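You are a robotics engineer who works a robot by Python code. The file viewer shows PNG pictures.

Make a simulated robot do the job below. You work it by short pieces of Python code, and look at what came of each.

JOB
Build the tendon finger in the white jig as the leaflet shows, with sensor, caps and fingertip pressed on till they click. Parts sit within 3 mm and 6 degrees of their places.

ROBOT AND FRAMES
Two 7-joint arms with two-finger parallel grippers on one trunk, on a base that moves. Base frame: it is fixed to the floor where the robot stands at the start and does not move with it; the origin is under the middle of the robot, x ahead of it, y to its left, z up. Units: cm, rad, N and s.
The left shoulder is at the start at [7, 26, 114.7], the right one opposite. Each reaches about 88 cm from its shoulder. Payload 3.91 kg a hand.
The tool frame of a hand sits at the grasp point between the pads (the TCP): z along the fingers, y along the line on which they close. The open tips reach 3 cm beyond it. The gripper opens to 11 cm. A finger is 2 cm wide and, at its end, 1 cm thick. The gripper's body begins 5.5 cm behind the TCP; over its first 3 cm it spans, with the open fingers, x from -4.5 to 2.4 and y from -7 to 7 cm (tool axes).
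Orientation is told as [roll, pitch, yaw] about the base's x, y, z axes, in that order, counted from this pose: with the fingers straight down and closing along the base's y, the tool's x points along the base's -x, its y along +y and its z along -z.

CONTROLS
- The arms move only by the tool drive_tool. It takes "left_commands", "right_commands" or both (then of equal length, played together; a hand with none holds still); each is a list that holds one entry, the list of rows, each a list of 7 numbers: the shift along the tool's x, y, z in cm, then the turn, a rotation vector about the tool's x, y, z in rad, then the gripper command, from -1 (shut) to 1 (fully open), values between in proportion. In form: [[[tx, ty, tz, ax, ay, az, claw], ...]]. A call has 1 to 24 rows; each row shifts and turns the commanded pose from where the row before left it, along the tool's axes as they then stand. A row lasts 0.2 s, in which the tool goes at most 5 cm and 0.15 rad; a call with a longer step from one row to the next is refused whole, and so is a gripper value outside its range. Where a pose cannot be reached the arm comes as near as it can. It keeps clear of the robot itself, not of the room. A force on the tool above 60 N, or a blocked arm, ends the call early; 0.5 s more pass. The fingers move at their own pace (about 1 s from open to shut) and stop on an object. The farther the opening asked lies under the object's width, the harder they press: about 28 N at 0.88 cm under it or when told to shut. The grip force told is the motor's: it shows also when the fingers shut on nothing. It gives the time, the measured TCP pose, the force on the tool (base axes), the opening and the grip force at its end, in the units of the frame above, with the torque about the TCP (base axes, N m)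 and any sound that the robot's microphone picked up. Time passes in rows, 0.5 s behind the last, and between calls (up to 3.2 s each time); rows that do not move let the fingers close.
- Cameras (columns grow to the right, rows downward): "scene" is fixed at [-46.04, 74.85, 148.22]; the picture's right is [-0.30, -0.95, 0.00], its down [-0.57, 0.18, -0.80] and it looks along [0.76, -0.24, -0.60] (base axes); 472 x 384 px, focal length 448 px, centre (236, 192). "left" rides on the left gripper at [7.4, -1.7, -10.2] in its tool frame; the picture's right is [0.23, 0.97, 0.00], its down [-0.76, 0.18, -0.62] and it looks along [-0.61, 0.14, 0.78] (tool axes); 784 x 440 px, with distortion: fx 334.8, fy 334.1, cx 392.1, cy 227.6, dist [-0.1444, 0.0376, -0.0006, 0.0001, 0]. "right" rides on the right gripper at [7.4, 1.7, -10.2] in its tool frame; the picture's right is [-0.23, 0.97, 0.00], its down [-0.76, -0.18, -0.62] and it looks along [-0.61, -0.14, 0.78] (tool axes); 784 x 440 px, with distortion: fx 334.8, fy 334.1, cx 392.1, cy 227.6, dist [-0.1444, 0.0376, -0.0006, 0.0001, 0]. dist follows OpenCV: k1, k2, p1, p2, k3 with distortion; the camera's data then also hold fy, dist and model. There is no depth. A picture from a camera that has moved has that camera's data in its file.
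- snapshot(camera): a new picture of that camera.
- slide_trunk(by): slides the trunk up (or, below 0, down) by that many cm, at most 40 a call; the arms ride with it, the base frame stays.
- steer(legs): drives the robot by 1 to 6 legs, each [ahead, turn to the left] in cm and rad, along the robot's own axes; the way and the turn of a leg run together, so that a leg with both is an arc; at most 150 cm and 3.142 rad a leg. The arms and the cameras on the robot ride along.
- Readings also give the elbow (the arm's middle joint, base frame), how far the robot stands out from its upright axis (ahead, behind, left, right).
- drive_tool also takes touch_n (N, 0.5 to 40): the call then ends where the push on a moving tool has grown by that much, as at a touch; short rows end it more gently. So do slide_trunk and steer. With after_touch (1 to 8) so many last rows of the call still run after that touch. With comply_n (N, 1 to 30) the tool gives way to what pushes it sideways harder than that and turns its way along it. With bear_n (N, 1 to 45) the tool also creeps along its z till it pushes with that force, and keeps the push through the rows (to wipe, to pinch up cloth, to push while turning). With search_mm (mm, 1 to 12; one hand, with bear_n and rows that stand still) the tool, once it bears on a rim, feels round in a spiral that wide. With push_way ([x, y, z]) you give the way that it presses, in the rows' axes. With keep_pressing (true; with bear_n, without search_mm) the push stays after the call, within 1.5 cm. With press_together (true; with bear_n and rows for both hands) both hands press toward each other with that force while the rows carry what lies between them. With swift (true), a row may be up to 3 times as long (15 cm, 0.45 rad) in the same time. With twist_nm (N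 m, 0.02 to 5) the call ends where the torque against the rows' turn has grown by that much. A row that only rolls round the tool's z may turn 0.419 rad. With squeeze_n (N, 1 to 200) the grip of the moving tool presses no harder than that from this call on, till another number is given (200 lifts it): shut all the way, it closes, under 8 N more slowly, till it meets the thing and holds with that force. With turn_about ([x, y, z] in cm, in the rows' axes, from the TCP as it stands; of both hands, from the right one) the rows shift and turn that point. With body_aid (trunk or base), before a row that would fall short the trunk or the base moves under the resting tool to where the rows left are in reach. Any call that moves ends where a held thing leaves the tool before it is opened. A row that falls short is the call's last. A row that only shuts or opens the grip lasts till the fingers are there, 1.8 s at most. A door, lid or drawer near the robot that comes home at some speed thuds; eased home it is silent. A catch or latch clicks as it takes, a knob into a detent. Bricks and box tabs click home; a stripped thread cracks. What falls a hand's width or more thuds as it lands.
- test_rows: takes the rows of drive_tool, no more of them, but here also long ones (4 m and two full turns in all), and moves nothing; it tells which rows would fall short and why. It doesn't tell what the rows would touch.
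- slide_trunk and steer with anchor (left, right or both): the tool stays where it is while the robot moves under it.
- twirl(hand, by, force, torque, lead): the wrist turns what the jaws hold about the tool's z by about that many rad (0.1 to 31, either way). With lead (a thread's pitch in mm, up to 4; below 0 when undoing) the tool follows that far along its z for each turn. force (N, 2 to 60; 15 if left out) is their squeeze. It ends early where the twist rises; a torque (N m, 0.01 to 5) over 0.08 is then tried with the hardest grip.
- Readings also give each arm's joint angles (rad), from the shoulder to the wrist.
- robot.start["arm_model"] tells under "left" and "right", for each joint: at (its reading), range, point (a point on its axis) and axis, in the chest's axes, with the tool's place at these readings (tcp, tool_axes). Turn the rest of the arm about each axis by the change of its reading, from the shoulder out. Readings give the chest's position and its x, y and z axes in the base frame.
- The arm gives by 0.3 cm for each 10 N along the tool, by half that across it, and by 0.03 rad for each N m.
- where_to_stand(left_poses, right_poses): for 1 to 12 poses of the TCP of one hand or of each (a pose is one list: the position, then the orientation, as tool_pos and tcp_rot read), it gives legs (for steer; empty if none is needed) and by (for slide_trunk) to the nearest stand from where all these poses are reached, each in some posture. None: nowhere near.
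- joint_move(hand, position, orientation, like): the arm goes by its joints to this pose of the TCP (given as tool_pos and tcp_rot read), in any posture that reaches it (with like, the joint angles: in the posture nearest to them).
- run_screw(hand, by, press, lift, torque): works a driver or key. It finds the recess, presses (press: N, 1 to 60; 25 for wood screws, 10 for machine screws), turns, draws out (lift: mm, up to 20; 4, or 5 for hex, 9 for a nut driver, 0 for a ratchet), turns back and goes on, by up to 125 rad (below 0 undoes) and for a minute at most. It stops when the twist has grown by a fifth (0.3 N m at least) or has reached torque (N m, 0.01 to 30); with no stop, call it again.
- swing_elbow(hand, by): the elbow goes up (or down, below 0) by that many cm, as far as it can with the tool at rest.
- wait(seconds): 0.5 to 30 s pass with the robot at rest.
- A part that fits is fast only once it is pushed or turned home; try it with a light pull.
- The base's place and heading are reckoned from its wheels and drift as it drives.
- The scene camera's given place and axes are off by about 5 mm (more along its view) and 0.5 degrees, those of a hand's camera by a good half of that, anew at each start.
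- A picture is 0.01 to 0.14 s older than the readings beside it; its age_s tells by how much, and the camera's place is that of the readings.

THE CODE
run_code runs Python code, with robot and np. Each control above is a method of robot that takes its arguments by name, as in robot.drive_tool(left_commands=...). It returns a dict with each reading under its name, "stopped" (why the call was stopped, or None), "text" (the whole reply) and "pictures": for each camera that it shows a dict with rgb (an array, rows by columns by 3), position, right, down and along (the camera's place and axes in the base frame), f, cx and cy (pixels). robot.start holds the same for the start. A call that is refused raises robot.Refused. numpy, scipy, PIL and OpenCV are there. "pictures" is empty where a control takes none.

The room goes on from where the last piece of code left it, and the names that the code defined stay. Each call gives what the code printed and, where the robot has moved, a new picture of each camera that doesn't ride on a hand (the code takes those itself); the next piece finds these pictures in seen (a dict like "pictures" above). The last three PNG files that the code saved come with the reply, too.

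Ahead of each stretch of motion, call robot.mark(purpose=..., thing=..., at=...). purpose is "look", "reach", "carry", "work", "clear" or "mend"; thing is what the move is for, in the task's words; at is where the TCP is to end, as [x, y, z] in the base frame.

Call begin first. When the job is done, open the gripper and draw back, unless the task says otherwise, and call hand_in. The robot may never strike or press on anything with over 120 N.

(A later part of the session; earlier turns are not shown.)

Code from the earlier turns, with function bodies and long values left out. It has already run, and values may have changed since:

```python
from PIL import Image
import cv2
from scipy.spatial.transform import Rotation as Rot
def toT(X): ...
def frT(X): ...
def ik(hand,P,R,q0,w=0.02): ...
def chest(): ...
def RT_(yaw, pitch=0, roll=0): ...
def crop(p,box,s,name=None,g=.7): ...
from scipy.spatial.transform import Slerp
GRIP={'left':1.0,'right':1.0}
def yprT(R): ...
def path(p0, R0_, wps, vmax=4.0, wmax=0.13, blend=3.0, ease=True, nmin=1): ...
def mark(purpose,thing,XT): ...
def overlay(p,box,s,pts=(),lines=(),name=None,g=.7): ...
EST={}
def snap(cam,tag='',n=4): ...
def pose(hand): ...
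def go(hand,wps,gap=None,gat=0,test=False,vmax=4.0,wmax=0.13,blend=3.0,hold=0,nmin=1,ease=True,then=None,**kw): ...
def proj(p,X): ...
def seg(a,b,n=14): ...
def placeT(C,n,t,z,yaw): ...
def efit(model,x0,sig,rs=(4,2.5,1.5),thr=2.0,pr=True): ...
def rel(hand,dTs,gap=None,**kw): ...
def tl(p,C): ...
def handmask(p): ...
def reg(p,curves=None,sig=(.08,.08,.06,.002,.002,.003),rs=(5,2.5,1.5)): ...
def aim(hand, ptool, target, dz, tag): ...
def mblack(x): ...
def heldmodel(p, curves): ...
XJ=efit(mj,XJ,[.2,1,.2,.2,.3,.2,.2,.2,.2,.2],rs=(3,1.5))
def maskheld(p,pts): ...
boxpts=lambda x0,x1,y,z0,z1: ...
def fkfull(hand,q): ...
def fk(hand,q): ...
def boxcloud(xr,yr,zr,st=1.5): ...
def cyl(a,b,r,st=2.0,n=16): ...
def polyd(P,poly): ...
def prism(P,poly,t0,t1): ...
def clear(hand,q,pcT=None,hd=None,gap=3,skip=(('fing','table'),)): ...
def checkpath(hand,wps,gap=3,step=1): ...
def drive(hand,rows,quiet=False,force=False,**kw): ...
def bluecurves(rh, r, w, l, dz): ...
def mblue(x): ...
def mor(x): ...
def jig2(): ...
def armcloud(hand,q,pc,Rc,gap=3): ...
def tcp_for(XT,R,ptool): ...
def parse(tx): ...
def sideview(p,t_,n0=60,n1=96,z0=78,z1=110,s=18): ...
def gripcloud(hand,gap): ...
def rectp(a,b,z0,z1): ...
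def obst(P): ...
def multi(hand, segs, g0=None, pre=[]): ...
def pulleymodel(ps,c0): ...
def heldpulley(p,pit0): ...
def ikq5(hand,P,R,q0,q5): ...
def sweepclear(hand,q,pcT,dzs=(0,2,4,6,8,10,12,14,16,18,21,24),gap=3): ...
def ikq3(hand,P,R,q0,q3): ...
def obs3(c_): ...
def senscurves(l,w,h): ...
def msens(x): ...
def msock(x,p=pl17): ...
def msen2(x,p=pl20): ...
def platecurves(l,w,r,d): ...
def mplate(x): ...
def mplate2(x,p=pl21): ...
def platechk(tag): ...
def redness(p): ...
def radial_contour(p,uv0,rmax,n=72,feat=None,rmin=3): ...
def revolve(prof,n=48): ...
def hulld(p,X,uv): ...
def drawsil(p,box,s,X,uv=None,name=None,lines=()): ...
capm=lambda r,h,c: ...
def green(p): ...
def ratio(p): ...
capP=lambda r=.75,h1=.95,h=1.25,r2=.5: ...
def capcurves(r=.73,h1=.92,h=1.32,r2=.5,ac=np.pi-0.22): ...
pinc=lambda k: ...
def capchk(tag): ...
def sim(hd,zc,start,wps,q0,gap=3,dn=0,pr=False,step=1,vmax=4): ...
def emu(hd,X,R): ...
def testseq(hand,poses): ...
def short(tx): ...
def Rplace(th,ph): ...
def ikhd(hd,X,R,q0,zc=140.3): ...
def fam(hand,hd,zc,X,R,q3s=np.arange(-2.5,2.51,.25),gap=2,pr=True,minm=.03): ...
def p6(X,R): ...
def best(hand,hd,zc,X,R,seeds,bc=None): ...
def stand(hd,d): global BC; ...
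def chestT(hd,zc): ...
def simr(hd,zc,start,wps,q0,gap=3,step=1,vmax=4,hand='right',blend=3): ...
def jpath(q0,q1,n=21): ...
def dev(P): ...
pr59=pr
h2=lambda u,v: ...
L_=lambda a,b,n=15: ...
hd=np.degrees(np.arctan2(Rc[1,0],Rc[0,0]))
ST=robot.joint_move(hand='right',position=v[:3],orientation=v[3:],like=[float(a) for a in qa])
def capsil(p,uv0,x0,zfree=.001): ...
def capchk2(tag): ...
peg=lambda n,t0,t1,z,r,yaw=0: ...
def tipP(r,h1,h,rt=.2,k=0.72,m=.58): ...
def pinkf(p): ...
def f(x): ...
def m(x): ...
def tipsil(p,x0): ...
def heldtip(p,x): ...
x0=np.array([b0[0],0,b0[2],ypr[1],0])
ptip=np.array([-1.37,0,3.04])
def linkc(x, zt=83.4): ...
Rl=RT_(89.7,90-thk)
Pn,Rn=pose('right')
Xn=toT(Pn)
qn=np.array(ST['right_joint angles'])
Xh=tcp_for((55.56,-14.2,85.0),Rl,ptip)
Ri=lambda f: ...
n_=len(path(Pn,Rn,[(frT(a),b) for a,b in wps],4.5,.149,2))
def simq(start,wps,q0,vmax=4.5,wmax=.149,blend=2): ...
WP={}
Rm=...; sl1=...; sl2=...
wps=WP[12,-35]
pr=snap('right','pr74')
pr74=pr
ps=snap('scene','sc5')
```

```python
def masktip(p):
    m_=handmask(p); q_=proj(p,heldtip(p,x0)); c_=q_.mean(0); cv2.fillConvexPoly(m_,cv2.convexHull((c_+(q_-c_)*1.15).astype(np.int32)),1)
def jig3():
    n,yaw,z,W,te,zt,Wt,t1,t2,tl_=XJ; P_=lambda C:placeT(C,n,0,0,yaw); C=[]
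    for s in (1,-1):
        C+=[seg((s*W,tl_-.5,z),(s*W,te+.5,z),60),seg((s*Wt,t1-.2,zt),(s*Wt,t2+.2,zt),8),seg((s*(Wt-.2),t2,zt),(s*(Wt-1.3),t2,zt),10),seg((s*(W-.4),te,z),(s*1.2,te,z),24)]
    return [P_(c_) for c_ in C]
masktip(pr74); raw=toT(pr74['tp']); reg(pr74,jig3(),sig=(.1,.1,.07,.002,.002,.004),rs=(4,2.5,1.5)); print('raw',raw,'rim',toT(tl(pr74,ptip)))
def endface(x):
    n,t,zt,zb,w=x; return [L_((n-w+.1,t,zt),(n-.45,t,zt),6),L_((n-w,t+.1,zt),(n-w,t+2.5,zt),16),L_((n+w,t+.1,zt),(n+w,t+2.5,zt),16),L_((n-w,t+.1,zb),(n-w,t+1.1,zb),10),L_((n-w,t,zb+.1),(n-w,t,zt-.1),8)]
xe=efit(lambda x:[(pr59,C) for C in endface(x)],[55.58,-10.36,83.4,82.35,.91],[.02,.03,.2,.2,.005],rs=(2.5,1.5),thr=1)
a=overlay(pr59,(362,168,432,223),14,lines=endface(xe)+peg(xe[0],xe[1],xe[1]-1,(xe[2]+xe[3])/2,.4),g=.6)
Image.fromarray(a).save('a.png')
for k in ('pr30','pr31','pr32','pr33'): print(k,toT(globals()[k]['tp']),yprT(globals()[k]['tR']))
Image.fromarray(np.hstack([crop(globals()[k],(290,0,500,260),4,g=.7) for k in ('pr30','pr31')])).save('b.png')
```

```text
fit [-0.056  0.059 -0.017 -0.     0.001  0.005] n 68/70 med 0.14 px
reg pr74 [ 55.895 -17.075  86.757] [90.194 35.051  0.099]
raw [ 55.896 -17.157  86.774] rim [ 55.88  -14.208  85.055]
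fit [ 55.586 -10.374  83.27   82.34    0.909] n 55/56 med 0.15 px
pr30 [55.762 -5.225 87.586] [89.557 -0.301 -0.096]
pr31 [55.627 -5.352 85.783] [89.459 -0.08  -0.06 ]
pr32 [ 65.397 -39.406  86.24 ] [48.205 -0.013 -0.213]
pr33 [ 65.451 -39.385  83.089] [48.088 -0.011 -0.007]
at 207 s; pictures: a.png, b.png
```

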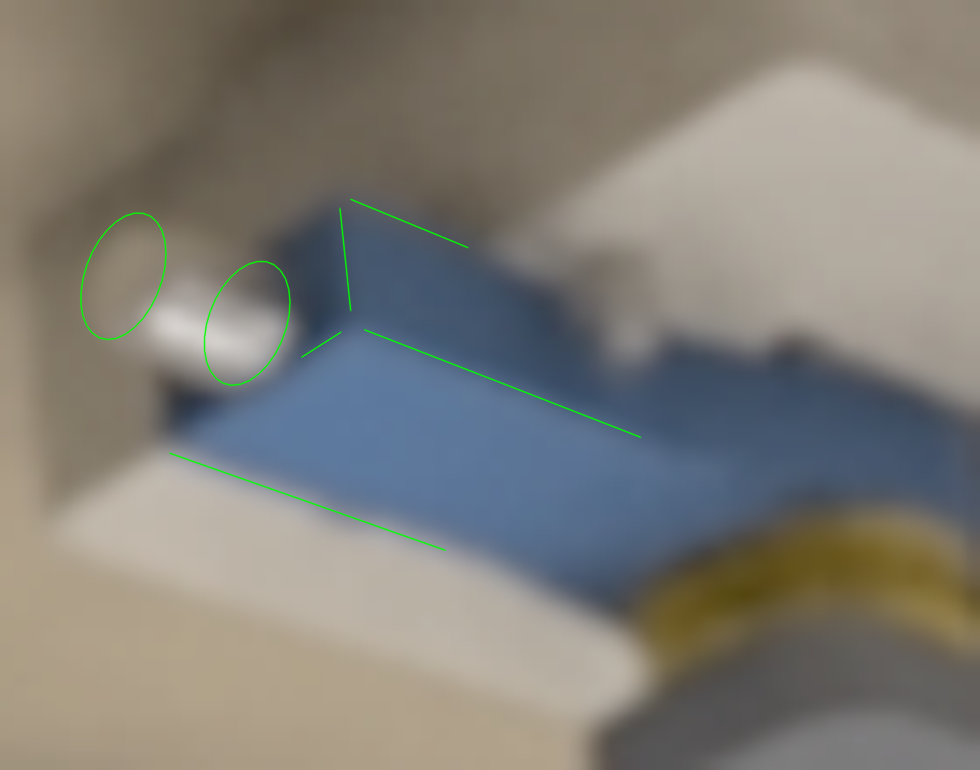

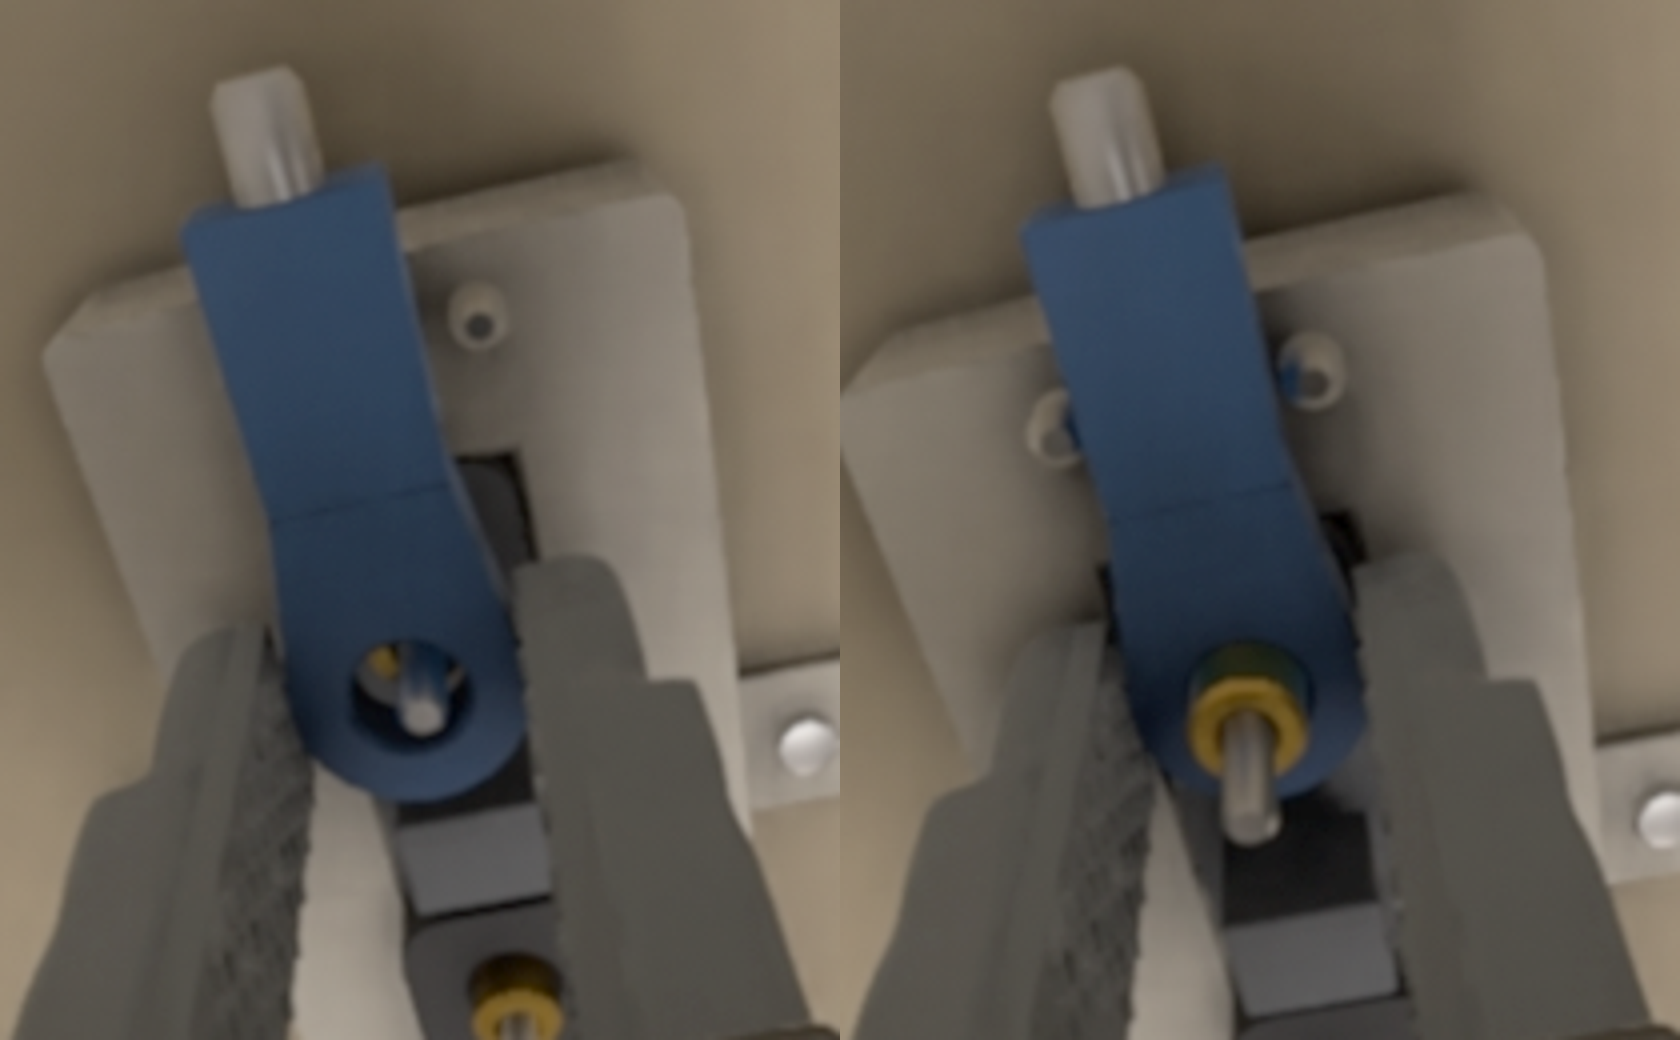

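```python
tgp=np.array([55.585,-11.38,82.83]); Rl=RT_(90.1,35.2)
EST['right']=pr74
go('right',[(tcp_for(tgp+[0,-1.4,.25],Rl,ptip),Rl),(tcp_for(tgp+[0,-.6,0],Rl,ptip),Rl)],vmax=1.1,blend=.6)
def tipchk(tag):
    p=snap('right',tag); masktip(p); raw=toT(tl(p,ptip)); reg(p,jig3(),sig=(.1,.1,.07,.002,.002,.004),rs=(4,2.5,1.5)); e=tgp-toT(tl(p,ptip)); print('to go',e,'raw',tgp-raw)
    drawsil(p,(270,90,520,290),6,heldtip(p,x0),None,'a.png',lines=jig3()+endface([55.585,-10.37,83.32,82.33,.91])[1:3]); return p,e
pr,e=tipchk('pr75'); pr75=pr
ps=snap('scene','sc5'); crop(ps,(240,120,330,210),10,'b.png',.9)
```

```text
t=207.8 right T [ 55.75 -14.89  84.51] ypr [89.8 35.4  0.2] F [ 1.  -0.5  0.2] M [0. 0. 0.] gap 1.68 gf 27.6 | q [ 0.    1.22 -1.93  1.88  0.85 -0.16  0.62] elb [ 70. -32. 125.] zc 140.35 stop: None []
fit [-0.128  0.02  -0.006 -0.     0.001  0.006] n 60/61 med 0.17 px
reg pr75 [ 55.674 -14.786  84.506] [90.121 35.389  0.325]
to go [-0.065  0.529  0.009] raw [-0.163  0.633  0.005]
at 208 s; pictures: scene, a.png, b.png
```

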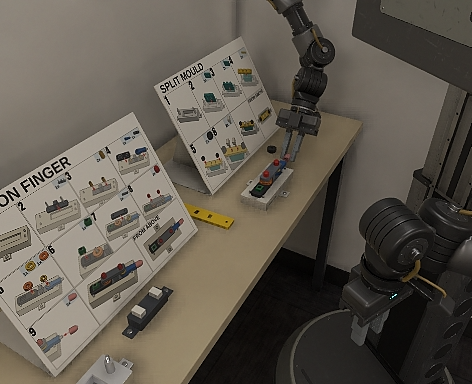

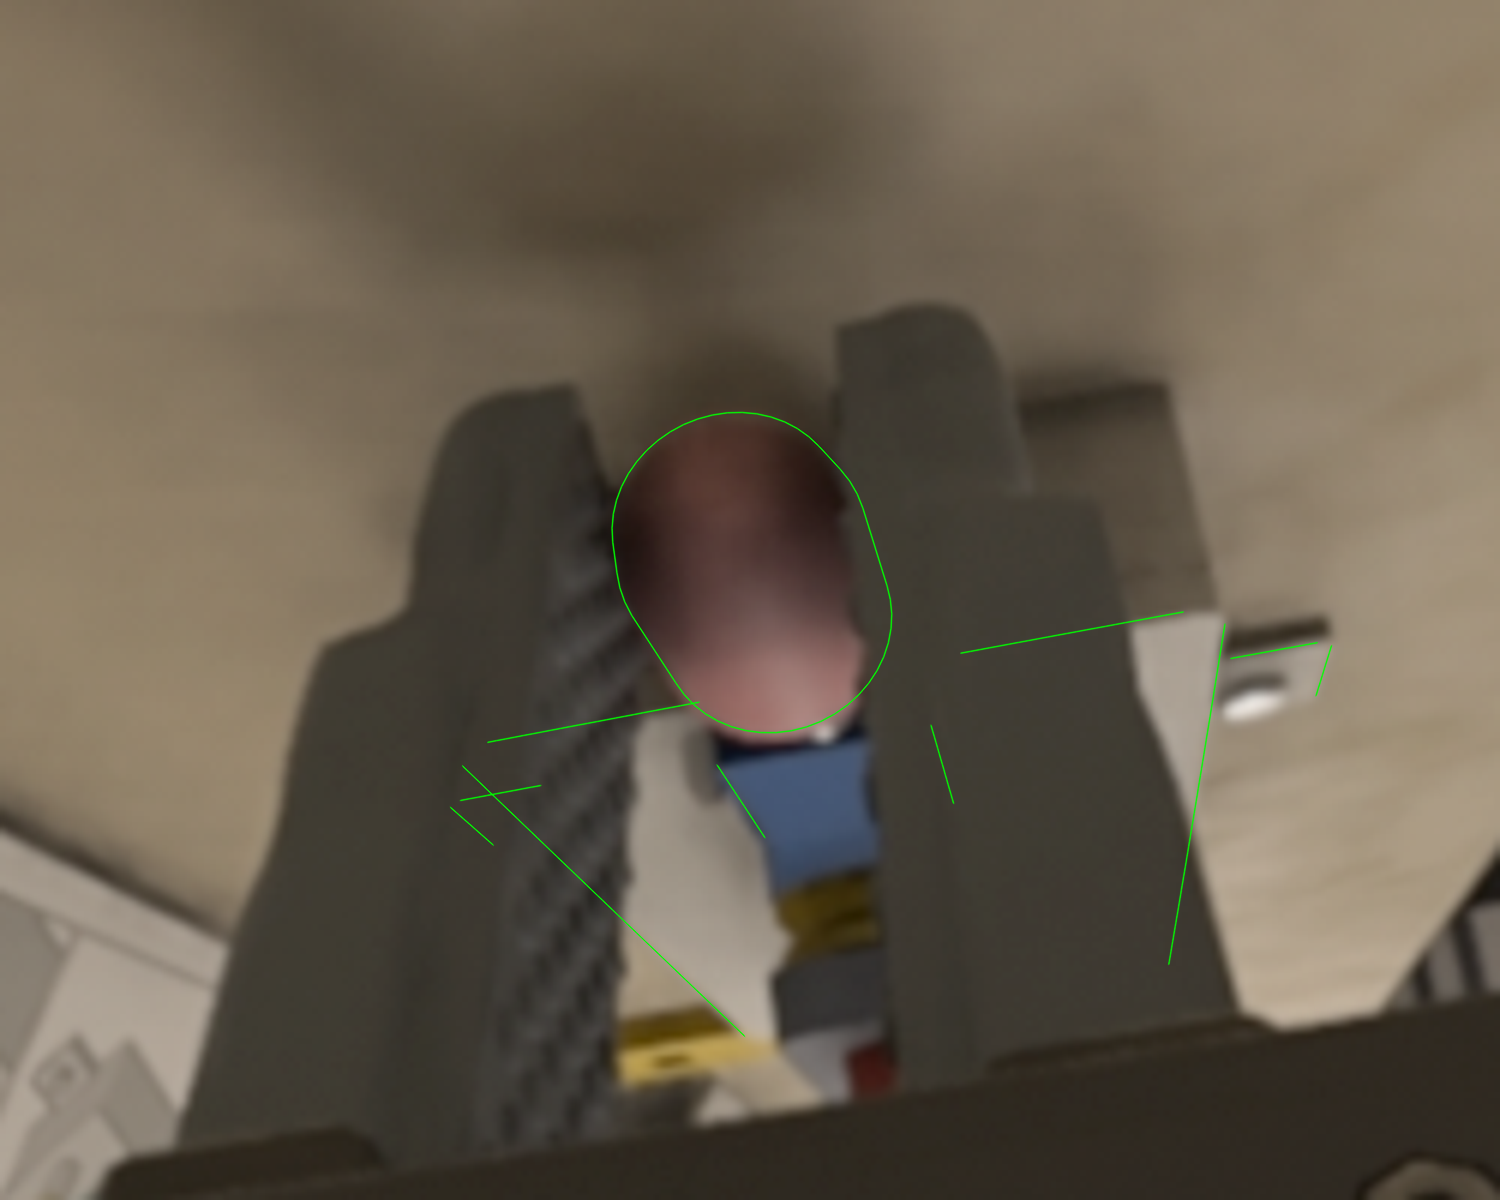

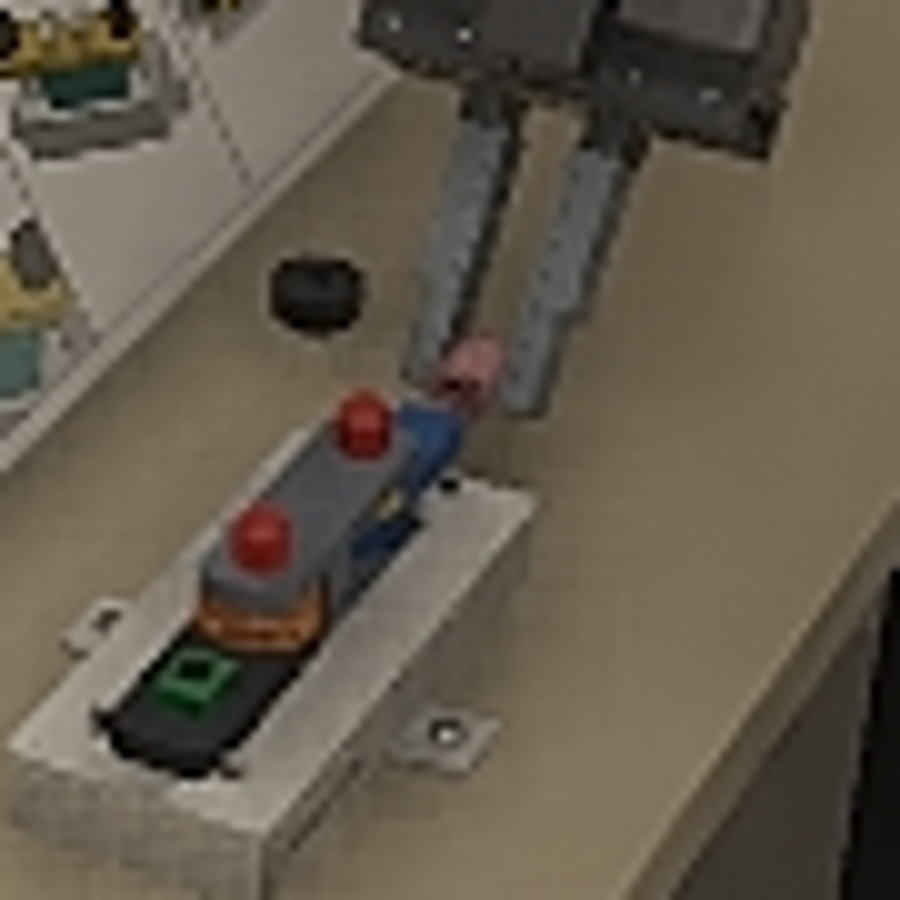

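```python
rel('right',[(-.085,.2,-.03),(0,.2,0),(0,.15,0),(0,.15,0),(0,.2,0),(0,.2,0),(0,.2,0),(0,.15,0),(0,.12,0)],touch_n=7)
pr,e=tipchk('pr76'); pr76=pr
ps=snap('scene','sc5'); crop(ps,(240,120,330,210),10,'b.png',.9)
```

```text
t=210.0 right T [ 55.6  -13.59  84.43] ypr [89.8 35.   0.3] F [-0.1 -5.2  1. ] M [-0.07 -0.02  0.03] gap 1.68 gf 28.3 | q [ 0.02  1.22 -1.92  1.91  0.82 -0.2   0.61] elb [ 71. -31. 124.] zc 140.35 stop: None []
fit [-0.104  0.05   0.031 -0.     0.002  0.005] n 52/54 med 0.20 px
reg pr76 [ 55.557 -13.484  84.461] [90.057 35.088  0.399]
to go [ 0.052 -0.764  0.069] raw [-0.006 -0.655  0.104]
at 210 s; pictures: scene, a.png, b.png
```

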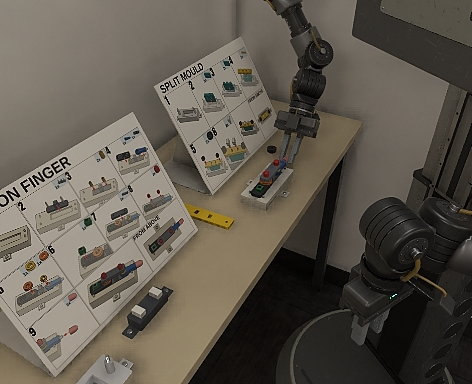

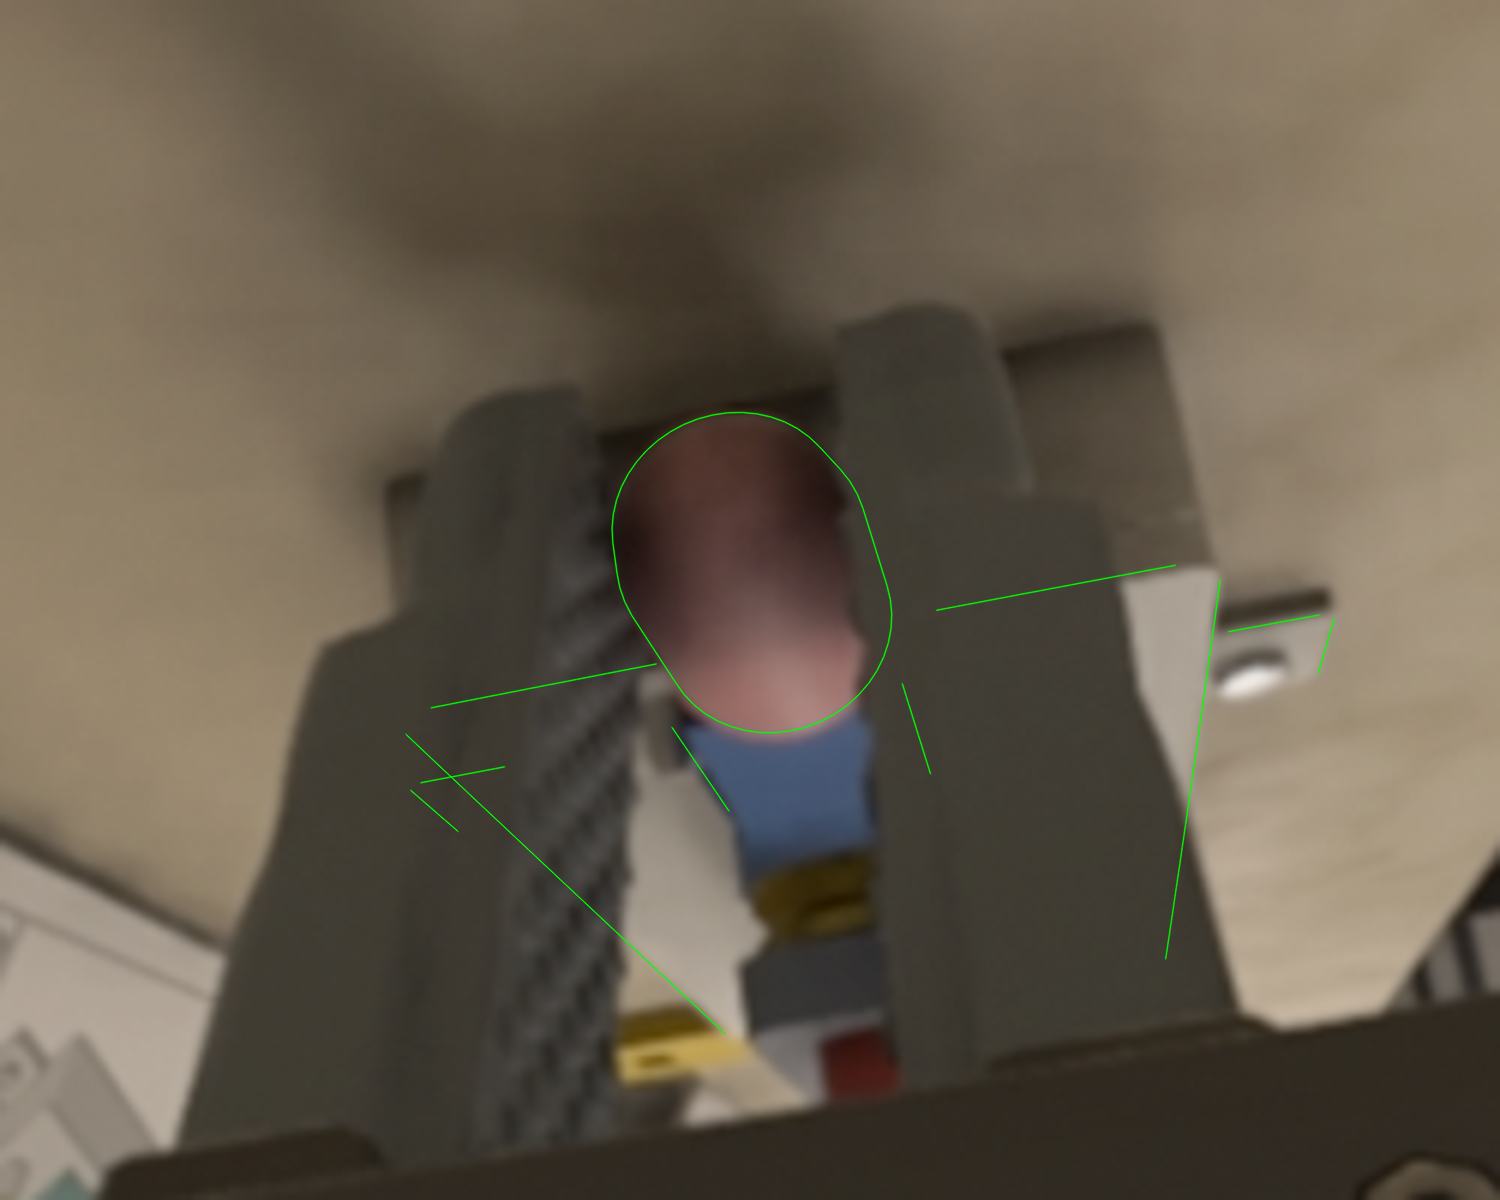

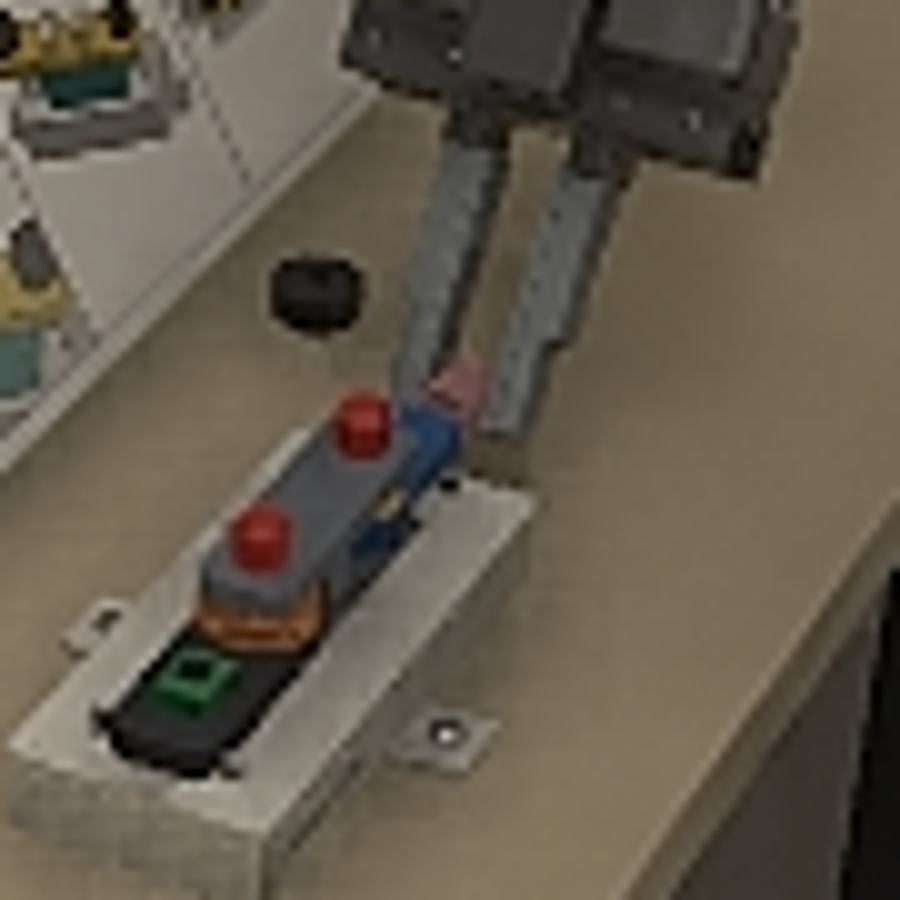

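```python
Pn,Rn=pose('right'); mark('work','pink fingertip',toT(Pn)+[0,.3,0])
g=GRIP['right']; pw=[float(v) for v in Rn.T@frT((0,1,0))]; print(pw)
drive('right',[[0,0,0,0,0,0,g]]*6,bear_n=22,push_way=pw)
print(ST['right_mean force'])
pr,e=tipchk('pr77'); pr77=pr
ps=snap('scene','sc5'); crop(ps,(240,120,330,210),10,'b.png',.9)
```

```text
[-0.8182724011696942, -0.005006574472266037, 0.5748088479625522]
t=211.4 right T [ 55.49 -12.91  84.5 ] ypr [89.9 34.3  0.4] F [ -0.3 -20.9   2. ] M [-0.23 -0.05 -0.06] gap 1.72 gf 27.6 | q [ 0.04  1.22 -1.91  1.93  0.78 -0.24  0.61] elb [ 71. -31. 124.] zc 140.17 stop: None ['heard: snap']
[9.22, -9.67, 2.3]
fit [-0.042  0.075 -0.027 -0.001 -0.     0.003] n 42/45 med 0.12 px
reg pr77 [ 55.507 -12.83   84.476] [90.071 34.298  0.411]
to go [ 0.103 -1.395  0.093] raw [ 0.114 -1.312  0.065]
at 211 s; pictures: scene, a.png, b.png
```

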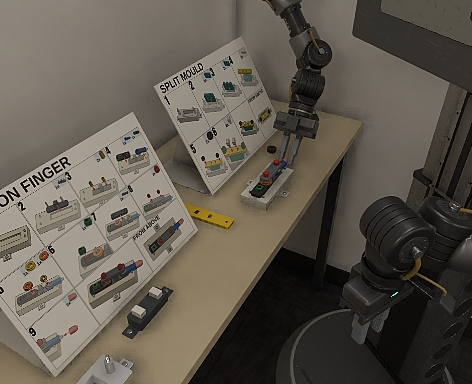

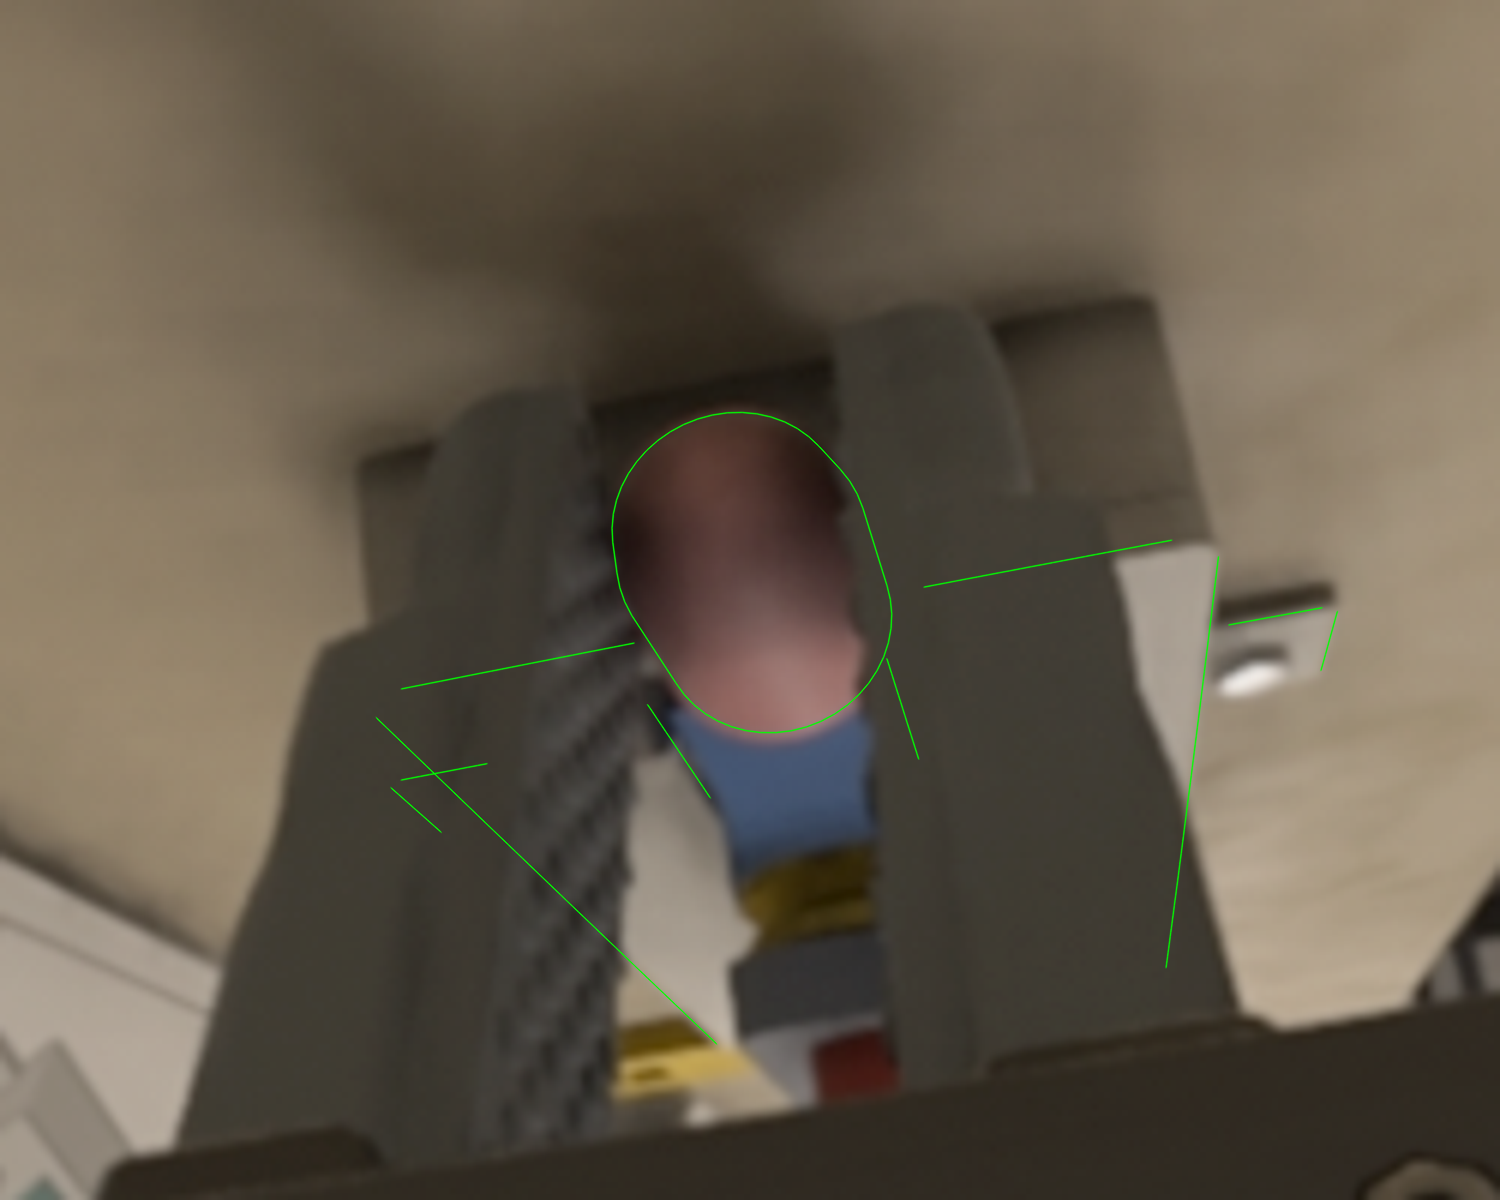

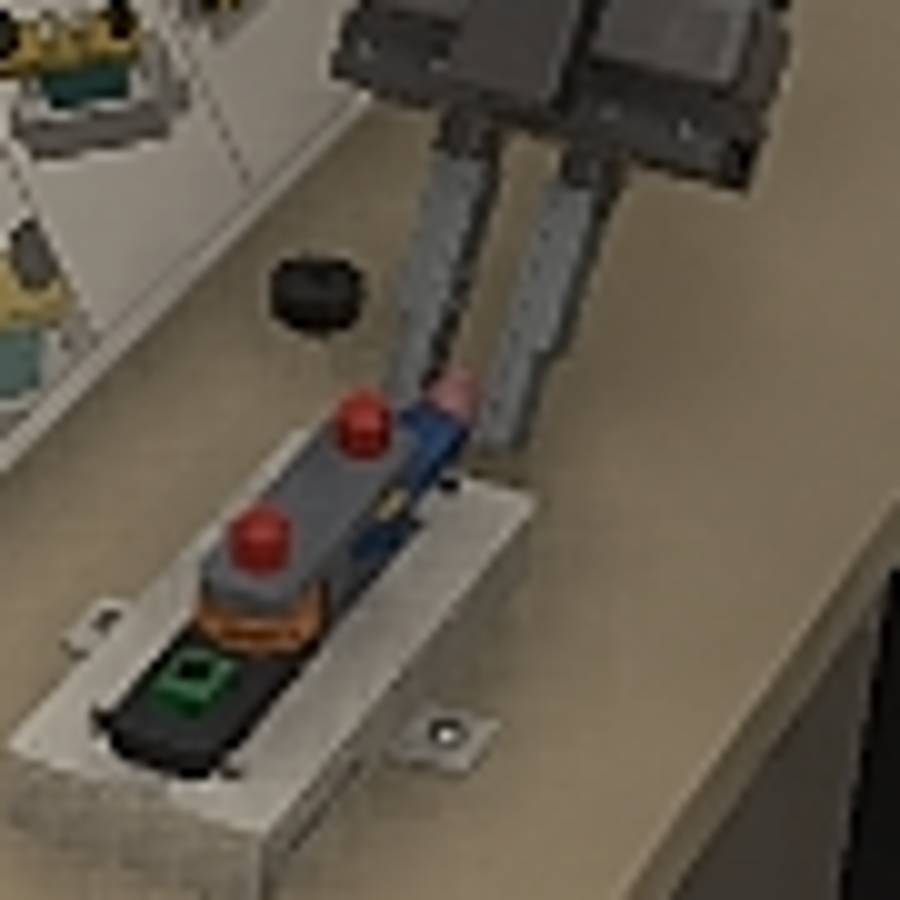

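```python
rel('right',[(0,-.35,0),(0,-.35,0)])
F0=toT(ST['right_force'])[1]
if F0<1.5:
    rel('right',[(0,-.12,0)]*6,touch_n=float(max(3,3-F0)))
pr,e=tipchk('pr78'); pr78=pr
```

```text
t=212.0 right T [ 55.67 -12.98  84.49] ypr [90.1 34.8  0.3] F [ -0.8 -11.1   1.4] M [-0.13 -0.02  0.04] gap 1.71 gf 27.9 | q [ 0.04  1.22 -1.9   1.92  0.79 -0.22  0.61] elb [ 71. -31. 124.] zc 140.36 stop: None []
t=213.7 right T [ 55.66 -13.12  84.42] ypr [90.  35.5  0.4] F [-0.4 -0.7 -0.7] M [-0.04  0.04  0.04] gap 1.71 gf 28.2 | q [ 0.02  1.21 -1.9   1.91  0.8  -0.2   0.61] elb [ 71. -31. 124.] zc 140.28 stop: None []
fit [-0.103  0.066 -0.037 -0.     0.001  0.004] n 57/58 med 0.23 px
reg pr78 [ 55.63  -13.006  84.382] [90.184 35.506  0.432]
to go [-0.013 -1.255  0.127] raw [-0.057 -1.135  0.092]
at 214 s; pictures: scene, a.png
```

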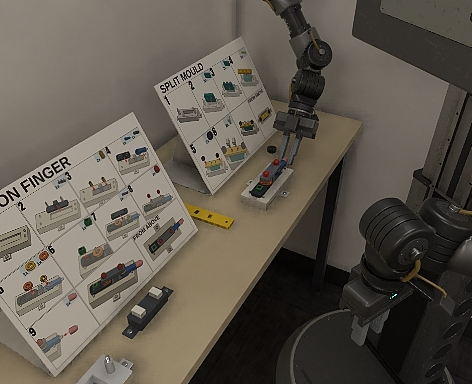

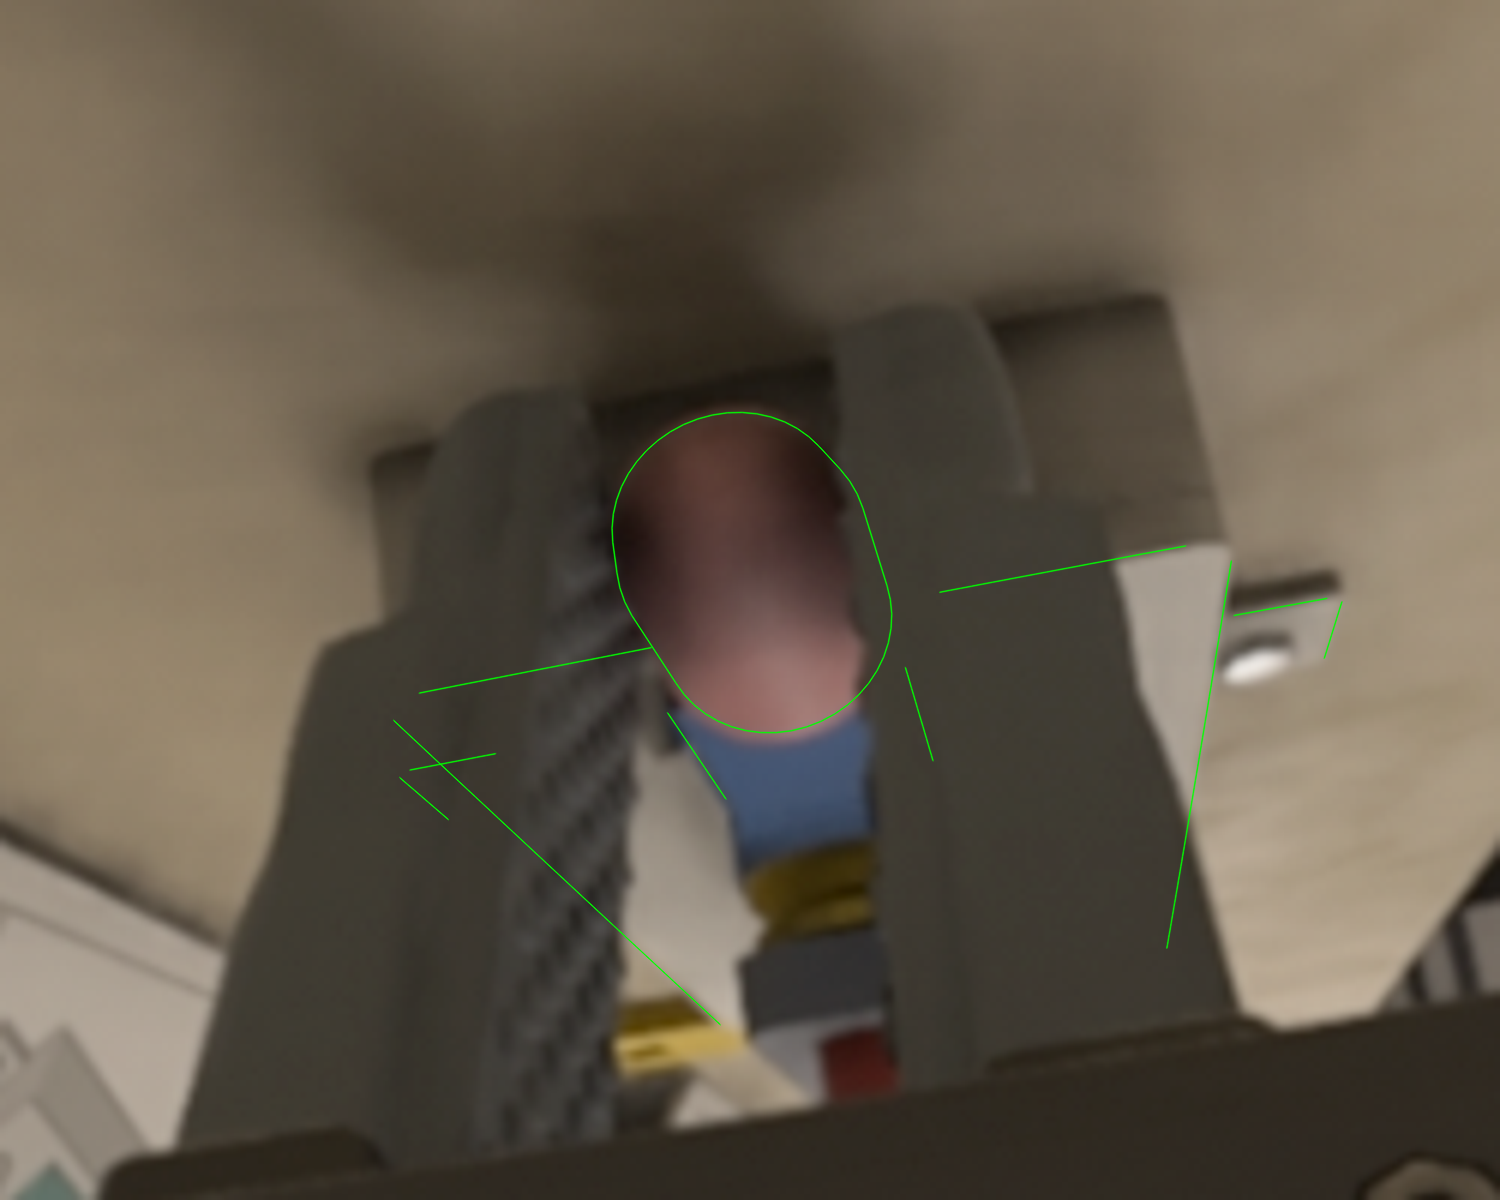

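```python
rel('right',[(0,-.13,.01)]*6,touch_n=3.5)
pr,e=tipchk('pr79'); pr79=pr
```

```text
t=215.3 right T [ 55.64 -13.31  84.49] ypr [89.9 35.5  0.4] F [-1.1  0.6 -0.8] M [-0.01 -0.02  0.02] gap 1.71 gf 27.9 | q [ 0.02  1.22 -1.9   1.91  0.81 -0.19  0.61] elb [ 71. -31. 125.] zc 140.28 stop: stopped in row 5 (right hand): the force on the tool changed by as much as was asked; the commanded pose now lies on the row's line, as far along as the tool got ["stopped in row 5 (right hand): the force on the tool changed by as much as was asked; the commanded pose now lies on the row's line, as far along as the tool got"]
fit [-0.066  0.042 -0.027 -0.     0.001  0.004] n 55/57 med 0.24 px
reg pr79 [ 55.622 -13.233  84.459] [90.072 35.526  0.458]
to go [-0.009 -1.028  0.049] raw [-0.04  -0.951  0.024]
at 215 s; pictures: scene, a.png
```

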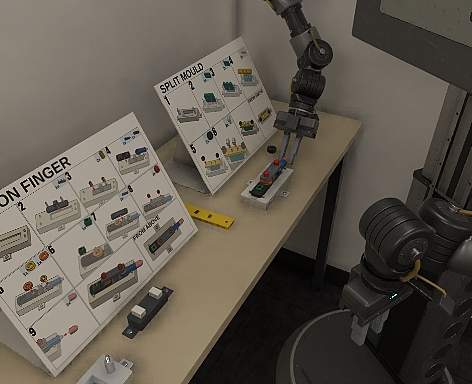

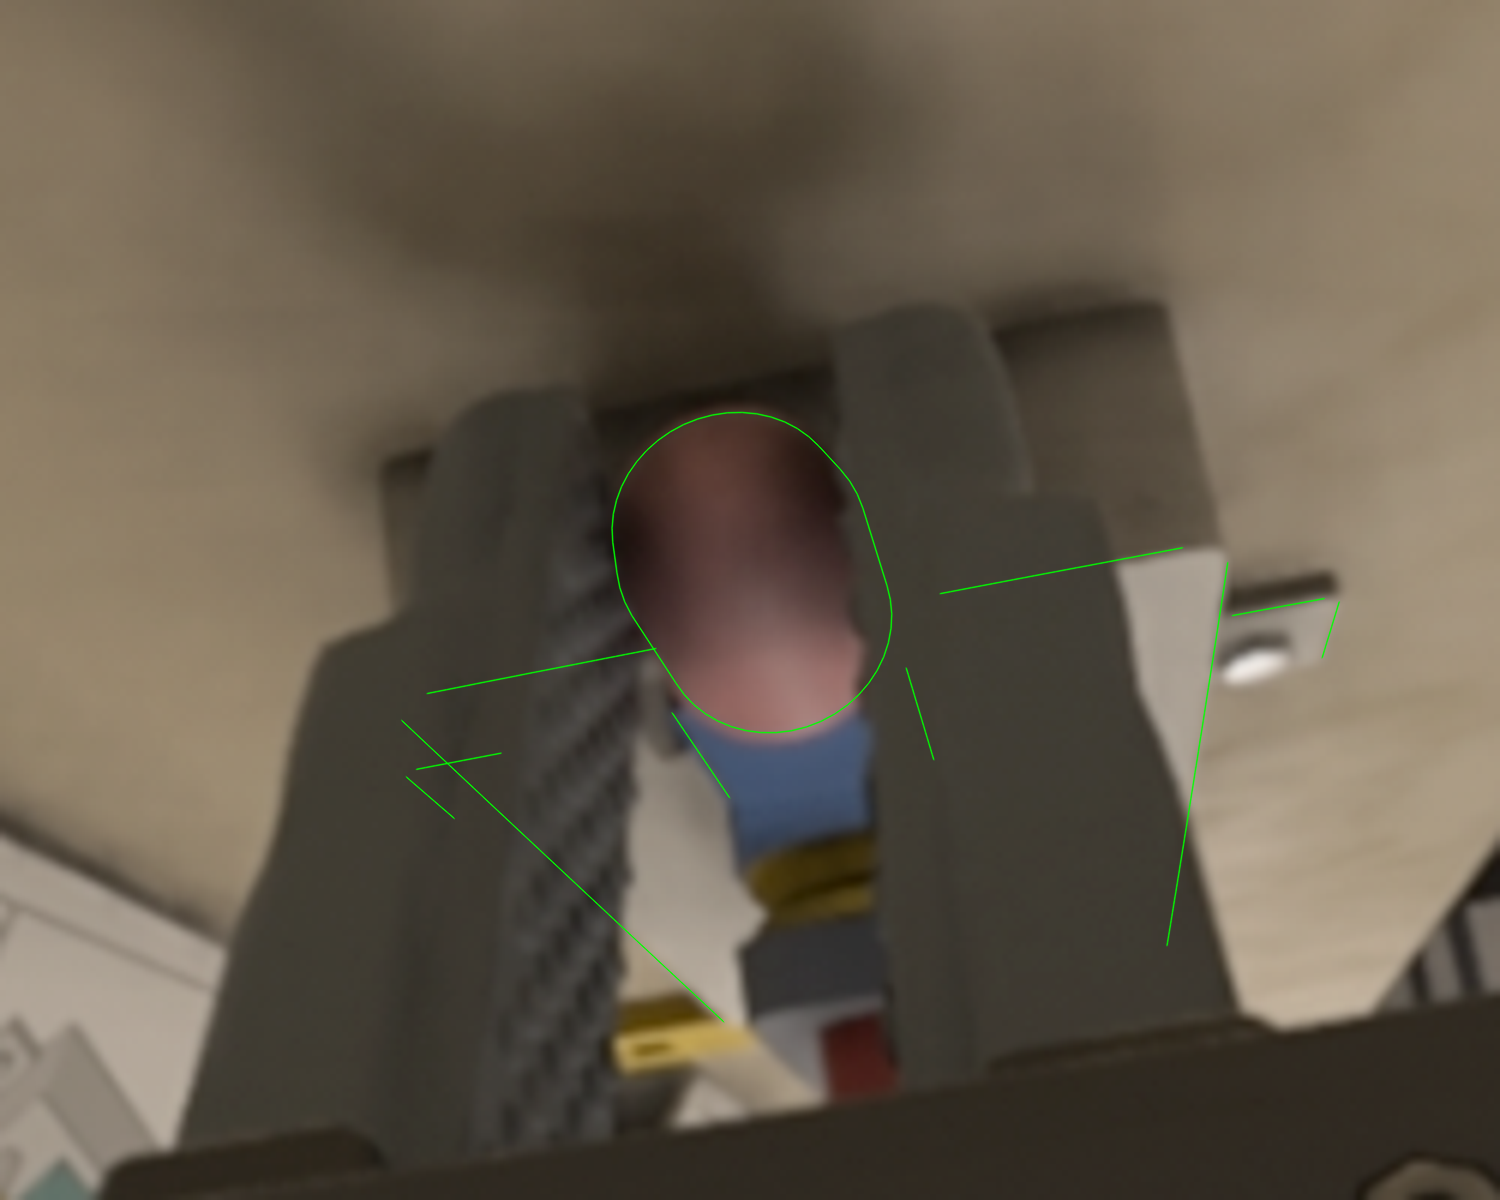

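```python
Pn,Rn=pose('right'); Xn=toT(Pn); qn=np.array(ST['right_joint angles'])
for end in (((49,-12,94),RT_(35,4)),((52,-14,95),RT_(60,6))):
    wps=[(Xn+[0,-1.5,4],None),end]
    simr(hd,140.3,(Xn,Rn),wps,qn,step=2,blend=2,gap=9); go('right',wps,blend=2,test=True)
```

```text
[ 55.6 -13.2  84.5] [90. 36.  0.] e0.0 [ 0.02  1.21 -1.9   1.91  0.81 -0.19  0.61] [ 71. -31. 124.] [(4.9, 'fing', 'leaf2'), (7.4, 'body', 'leaf2')]
[ 55.4 -14.4  87.9] [87. 34.  1.] e0.0 [-0.01  1.29 -1.92  2.03  0.85 -0.22  0.58] [ 71. -32. 127.] [(6.6, 'fing', 'leaf2'), (9.5, 'body', 'leaf2')]
[ 53.8 -14.   89.9] [74. 27.  4.] e0.0 [-0.04  1.28 -1.91  2.2   0.91 -0.46  0.63] [ 71. -33. 127.] [(9.0, 'fing', 'leaf2'), (11.6, 'elbow', 'wall')]
[ 52.4 -13.4  91.2] [62. 20.  4.] e0.0 [-0.06  1.24 -1.89  2.33  1.   -0.7   0.67] [ 70. -32. 125.] [(10.9, 'fing', 'leaf2'), (11.7, 'elbow', 'wall')]
[ 50.9 -12.8  92.4] [50. 13.  3.] e0.0 [-0.1   1.15 -1.83  2.45  1.17 -0.95  0.64] [ 68. -32. 122.] [(11.9, 'elbow', 'wall'), (12.6, 'elbow', 'leaf2')]
[ 49.4 -12.2  93.7] [38.  6.  1.] e1.1 [-0.8   1.03 -0.62  2.46  0.08 -1.22  1.33] [ 61. -40. 124.] [(5.0, 'elbow', 'wall'), (8.9, 'upper', 'wall')]
[ 49. -12.  94.] [35.  4. -0.] e1.6 [-0.58  1.12 -0.86  2.46  0.01 -1.26  1.59] [ 65. -37. 124.] [(7.5, 'elbow', 'wall'), (11.4, 'upper', 'wall')]
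11 every row is in reach
[ 55.6 -13.2  84.5] [90. 36.  0.] e0.0 [ 0.02  1.21 -1.9   1.91  0.81 -0.19  0.61] [ 71. -31. 124.] [(4.9, 'fing', 'leaf2'), (7.4, 'body', 'leaf2')]
[ 55.4 -14.5  88.2] [88. 34.  1.] e0.0 [-0.    1.3  -1.92  2.05  0.84 -0.23  0.57] [ 71. -32. 127.] [(6.8, 'fing', 'leaf2'), (9.6, 'body', 'leaf2')]
[ 54.2 -14.4  91.1] [77. 24.  2.] e0.0 [-0.    1.33 -1.91  2.26  0.84 -0.53  0.6 ] [ 72. -33. 128.] [(9.4, 'fing', 'leaf2'), (11.6, 'elbow', 'wall')]
[ 52.9 -14.2  93.3] [67. 13.  2.] e0.0 [ 0.01  1.31 -1.9   2.43  0.87 -0.85  0.65] [ 72. -32. 128.] [(11.5, 'fing', 'leaf2'), (11.9, 'elbow', 'wall')]
[ 52. -14.  95.] [60.  6.  0.] e1.3 [-0.77  1.27 -0.72  2.46  0.08 -1.04  1.16] [ 67. -37. 129.] [(6.9, 'elbow', 'wall'), (10.8, 'upper', 'wall')]
8 every row is in reach
at 215 s; pictures: scene
```

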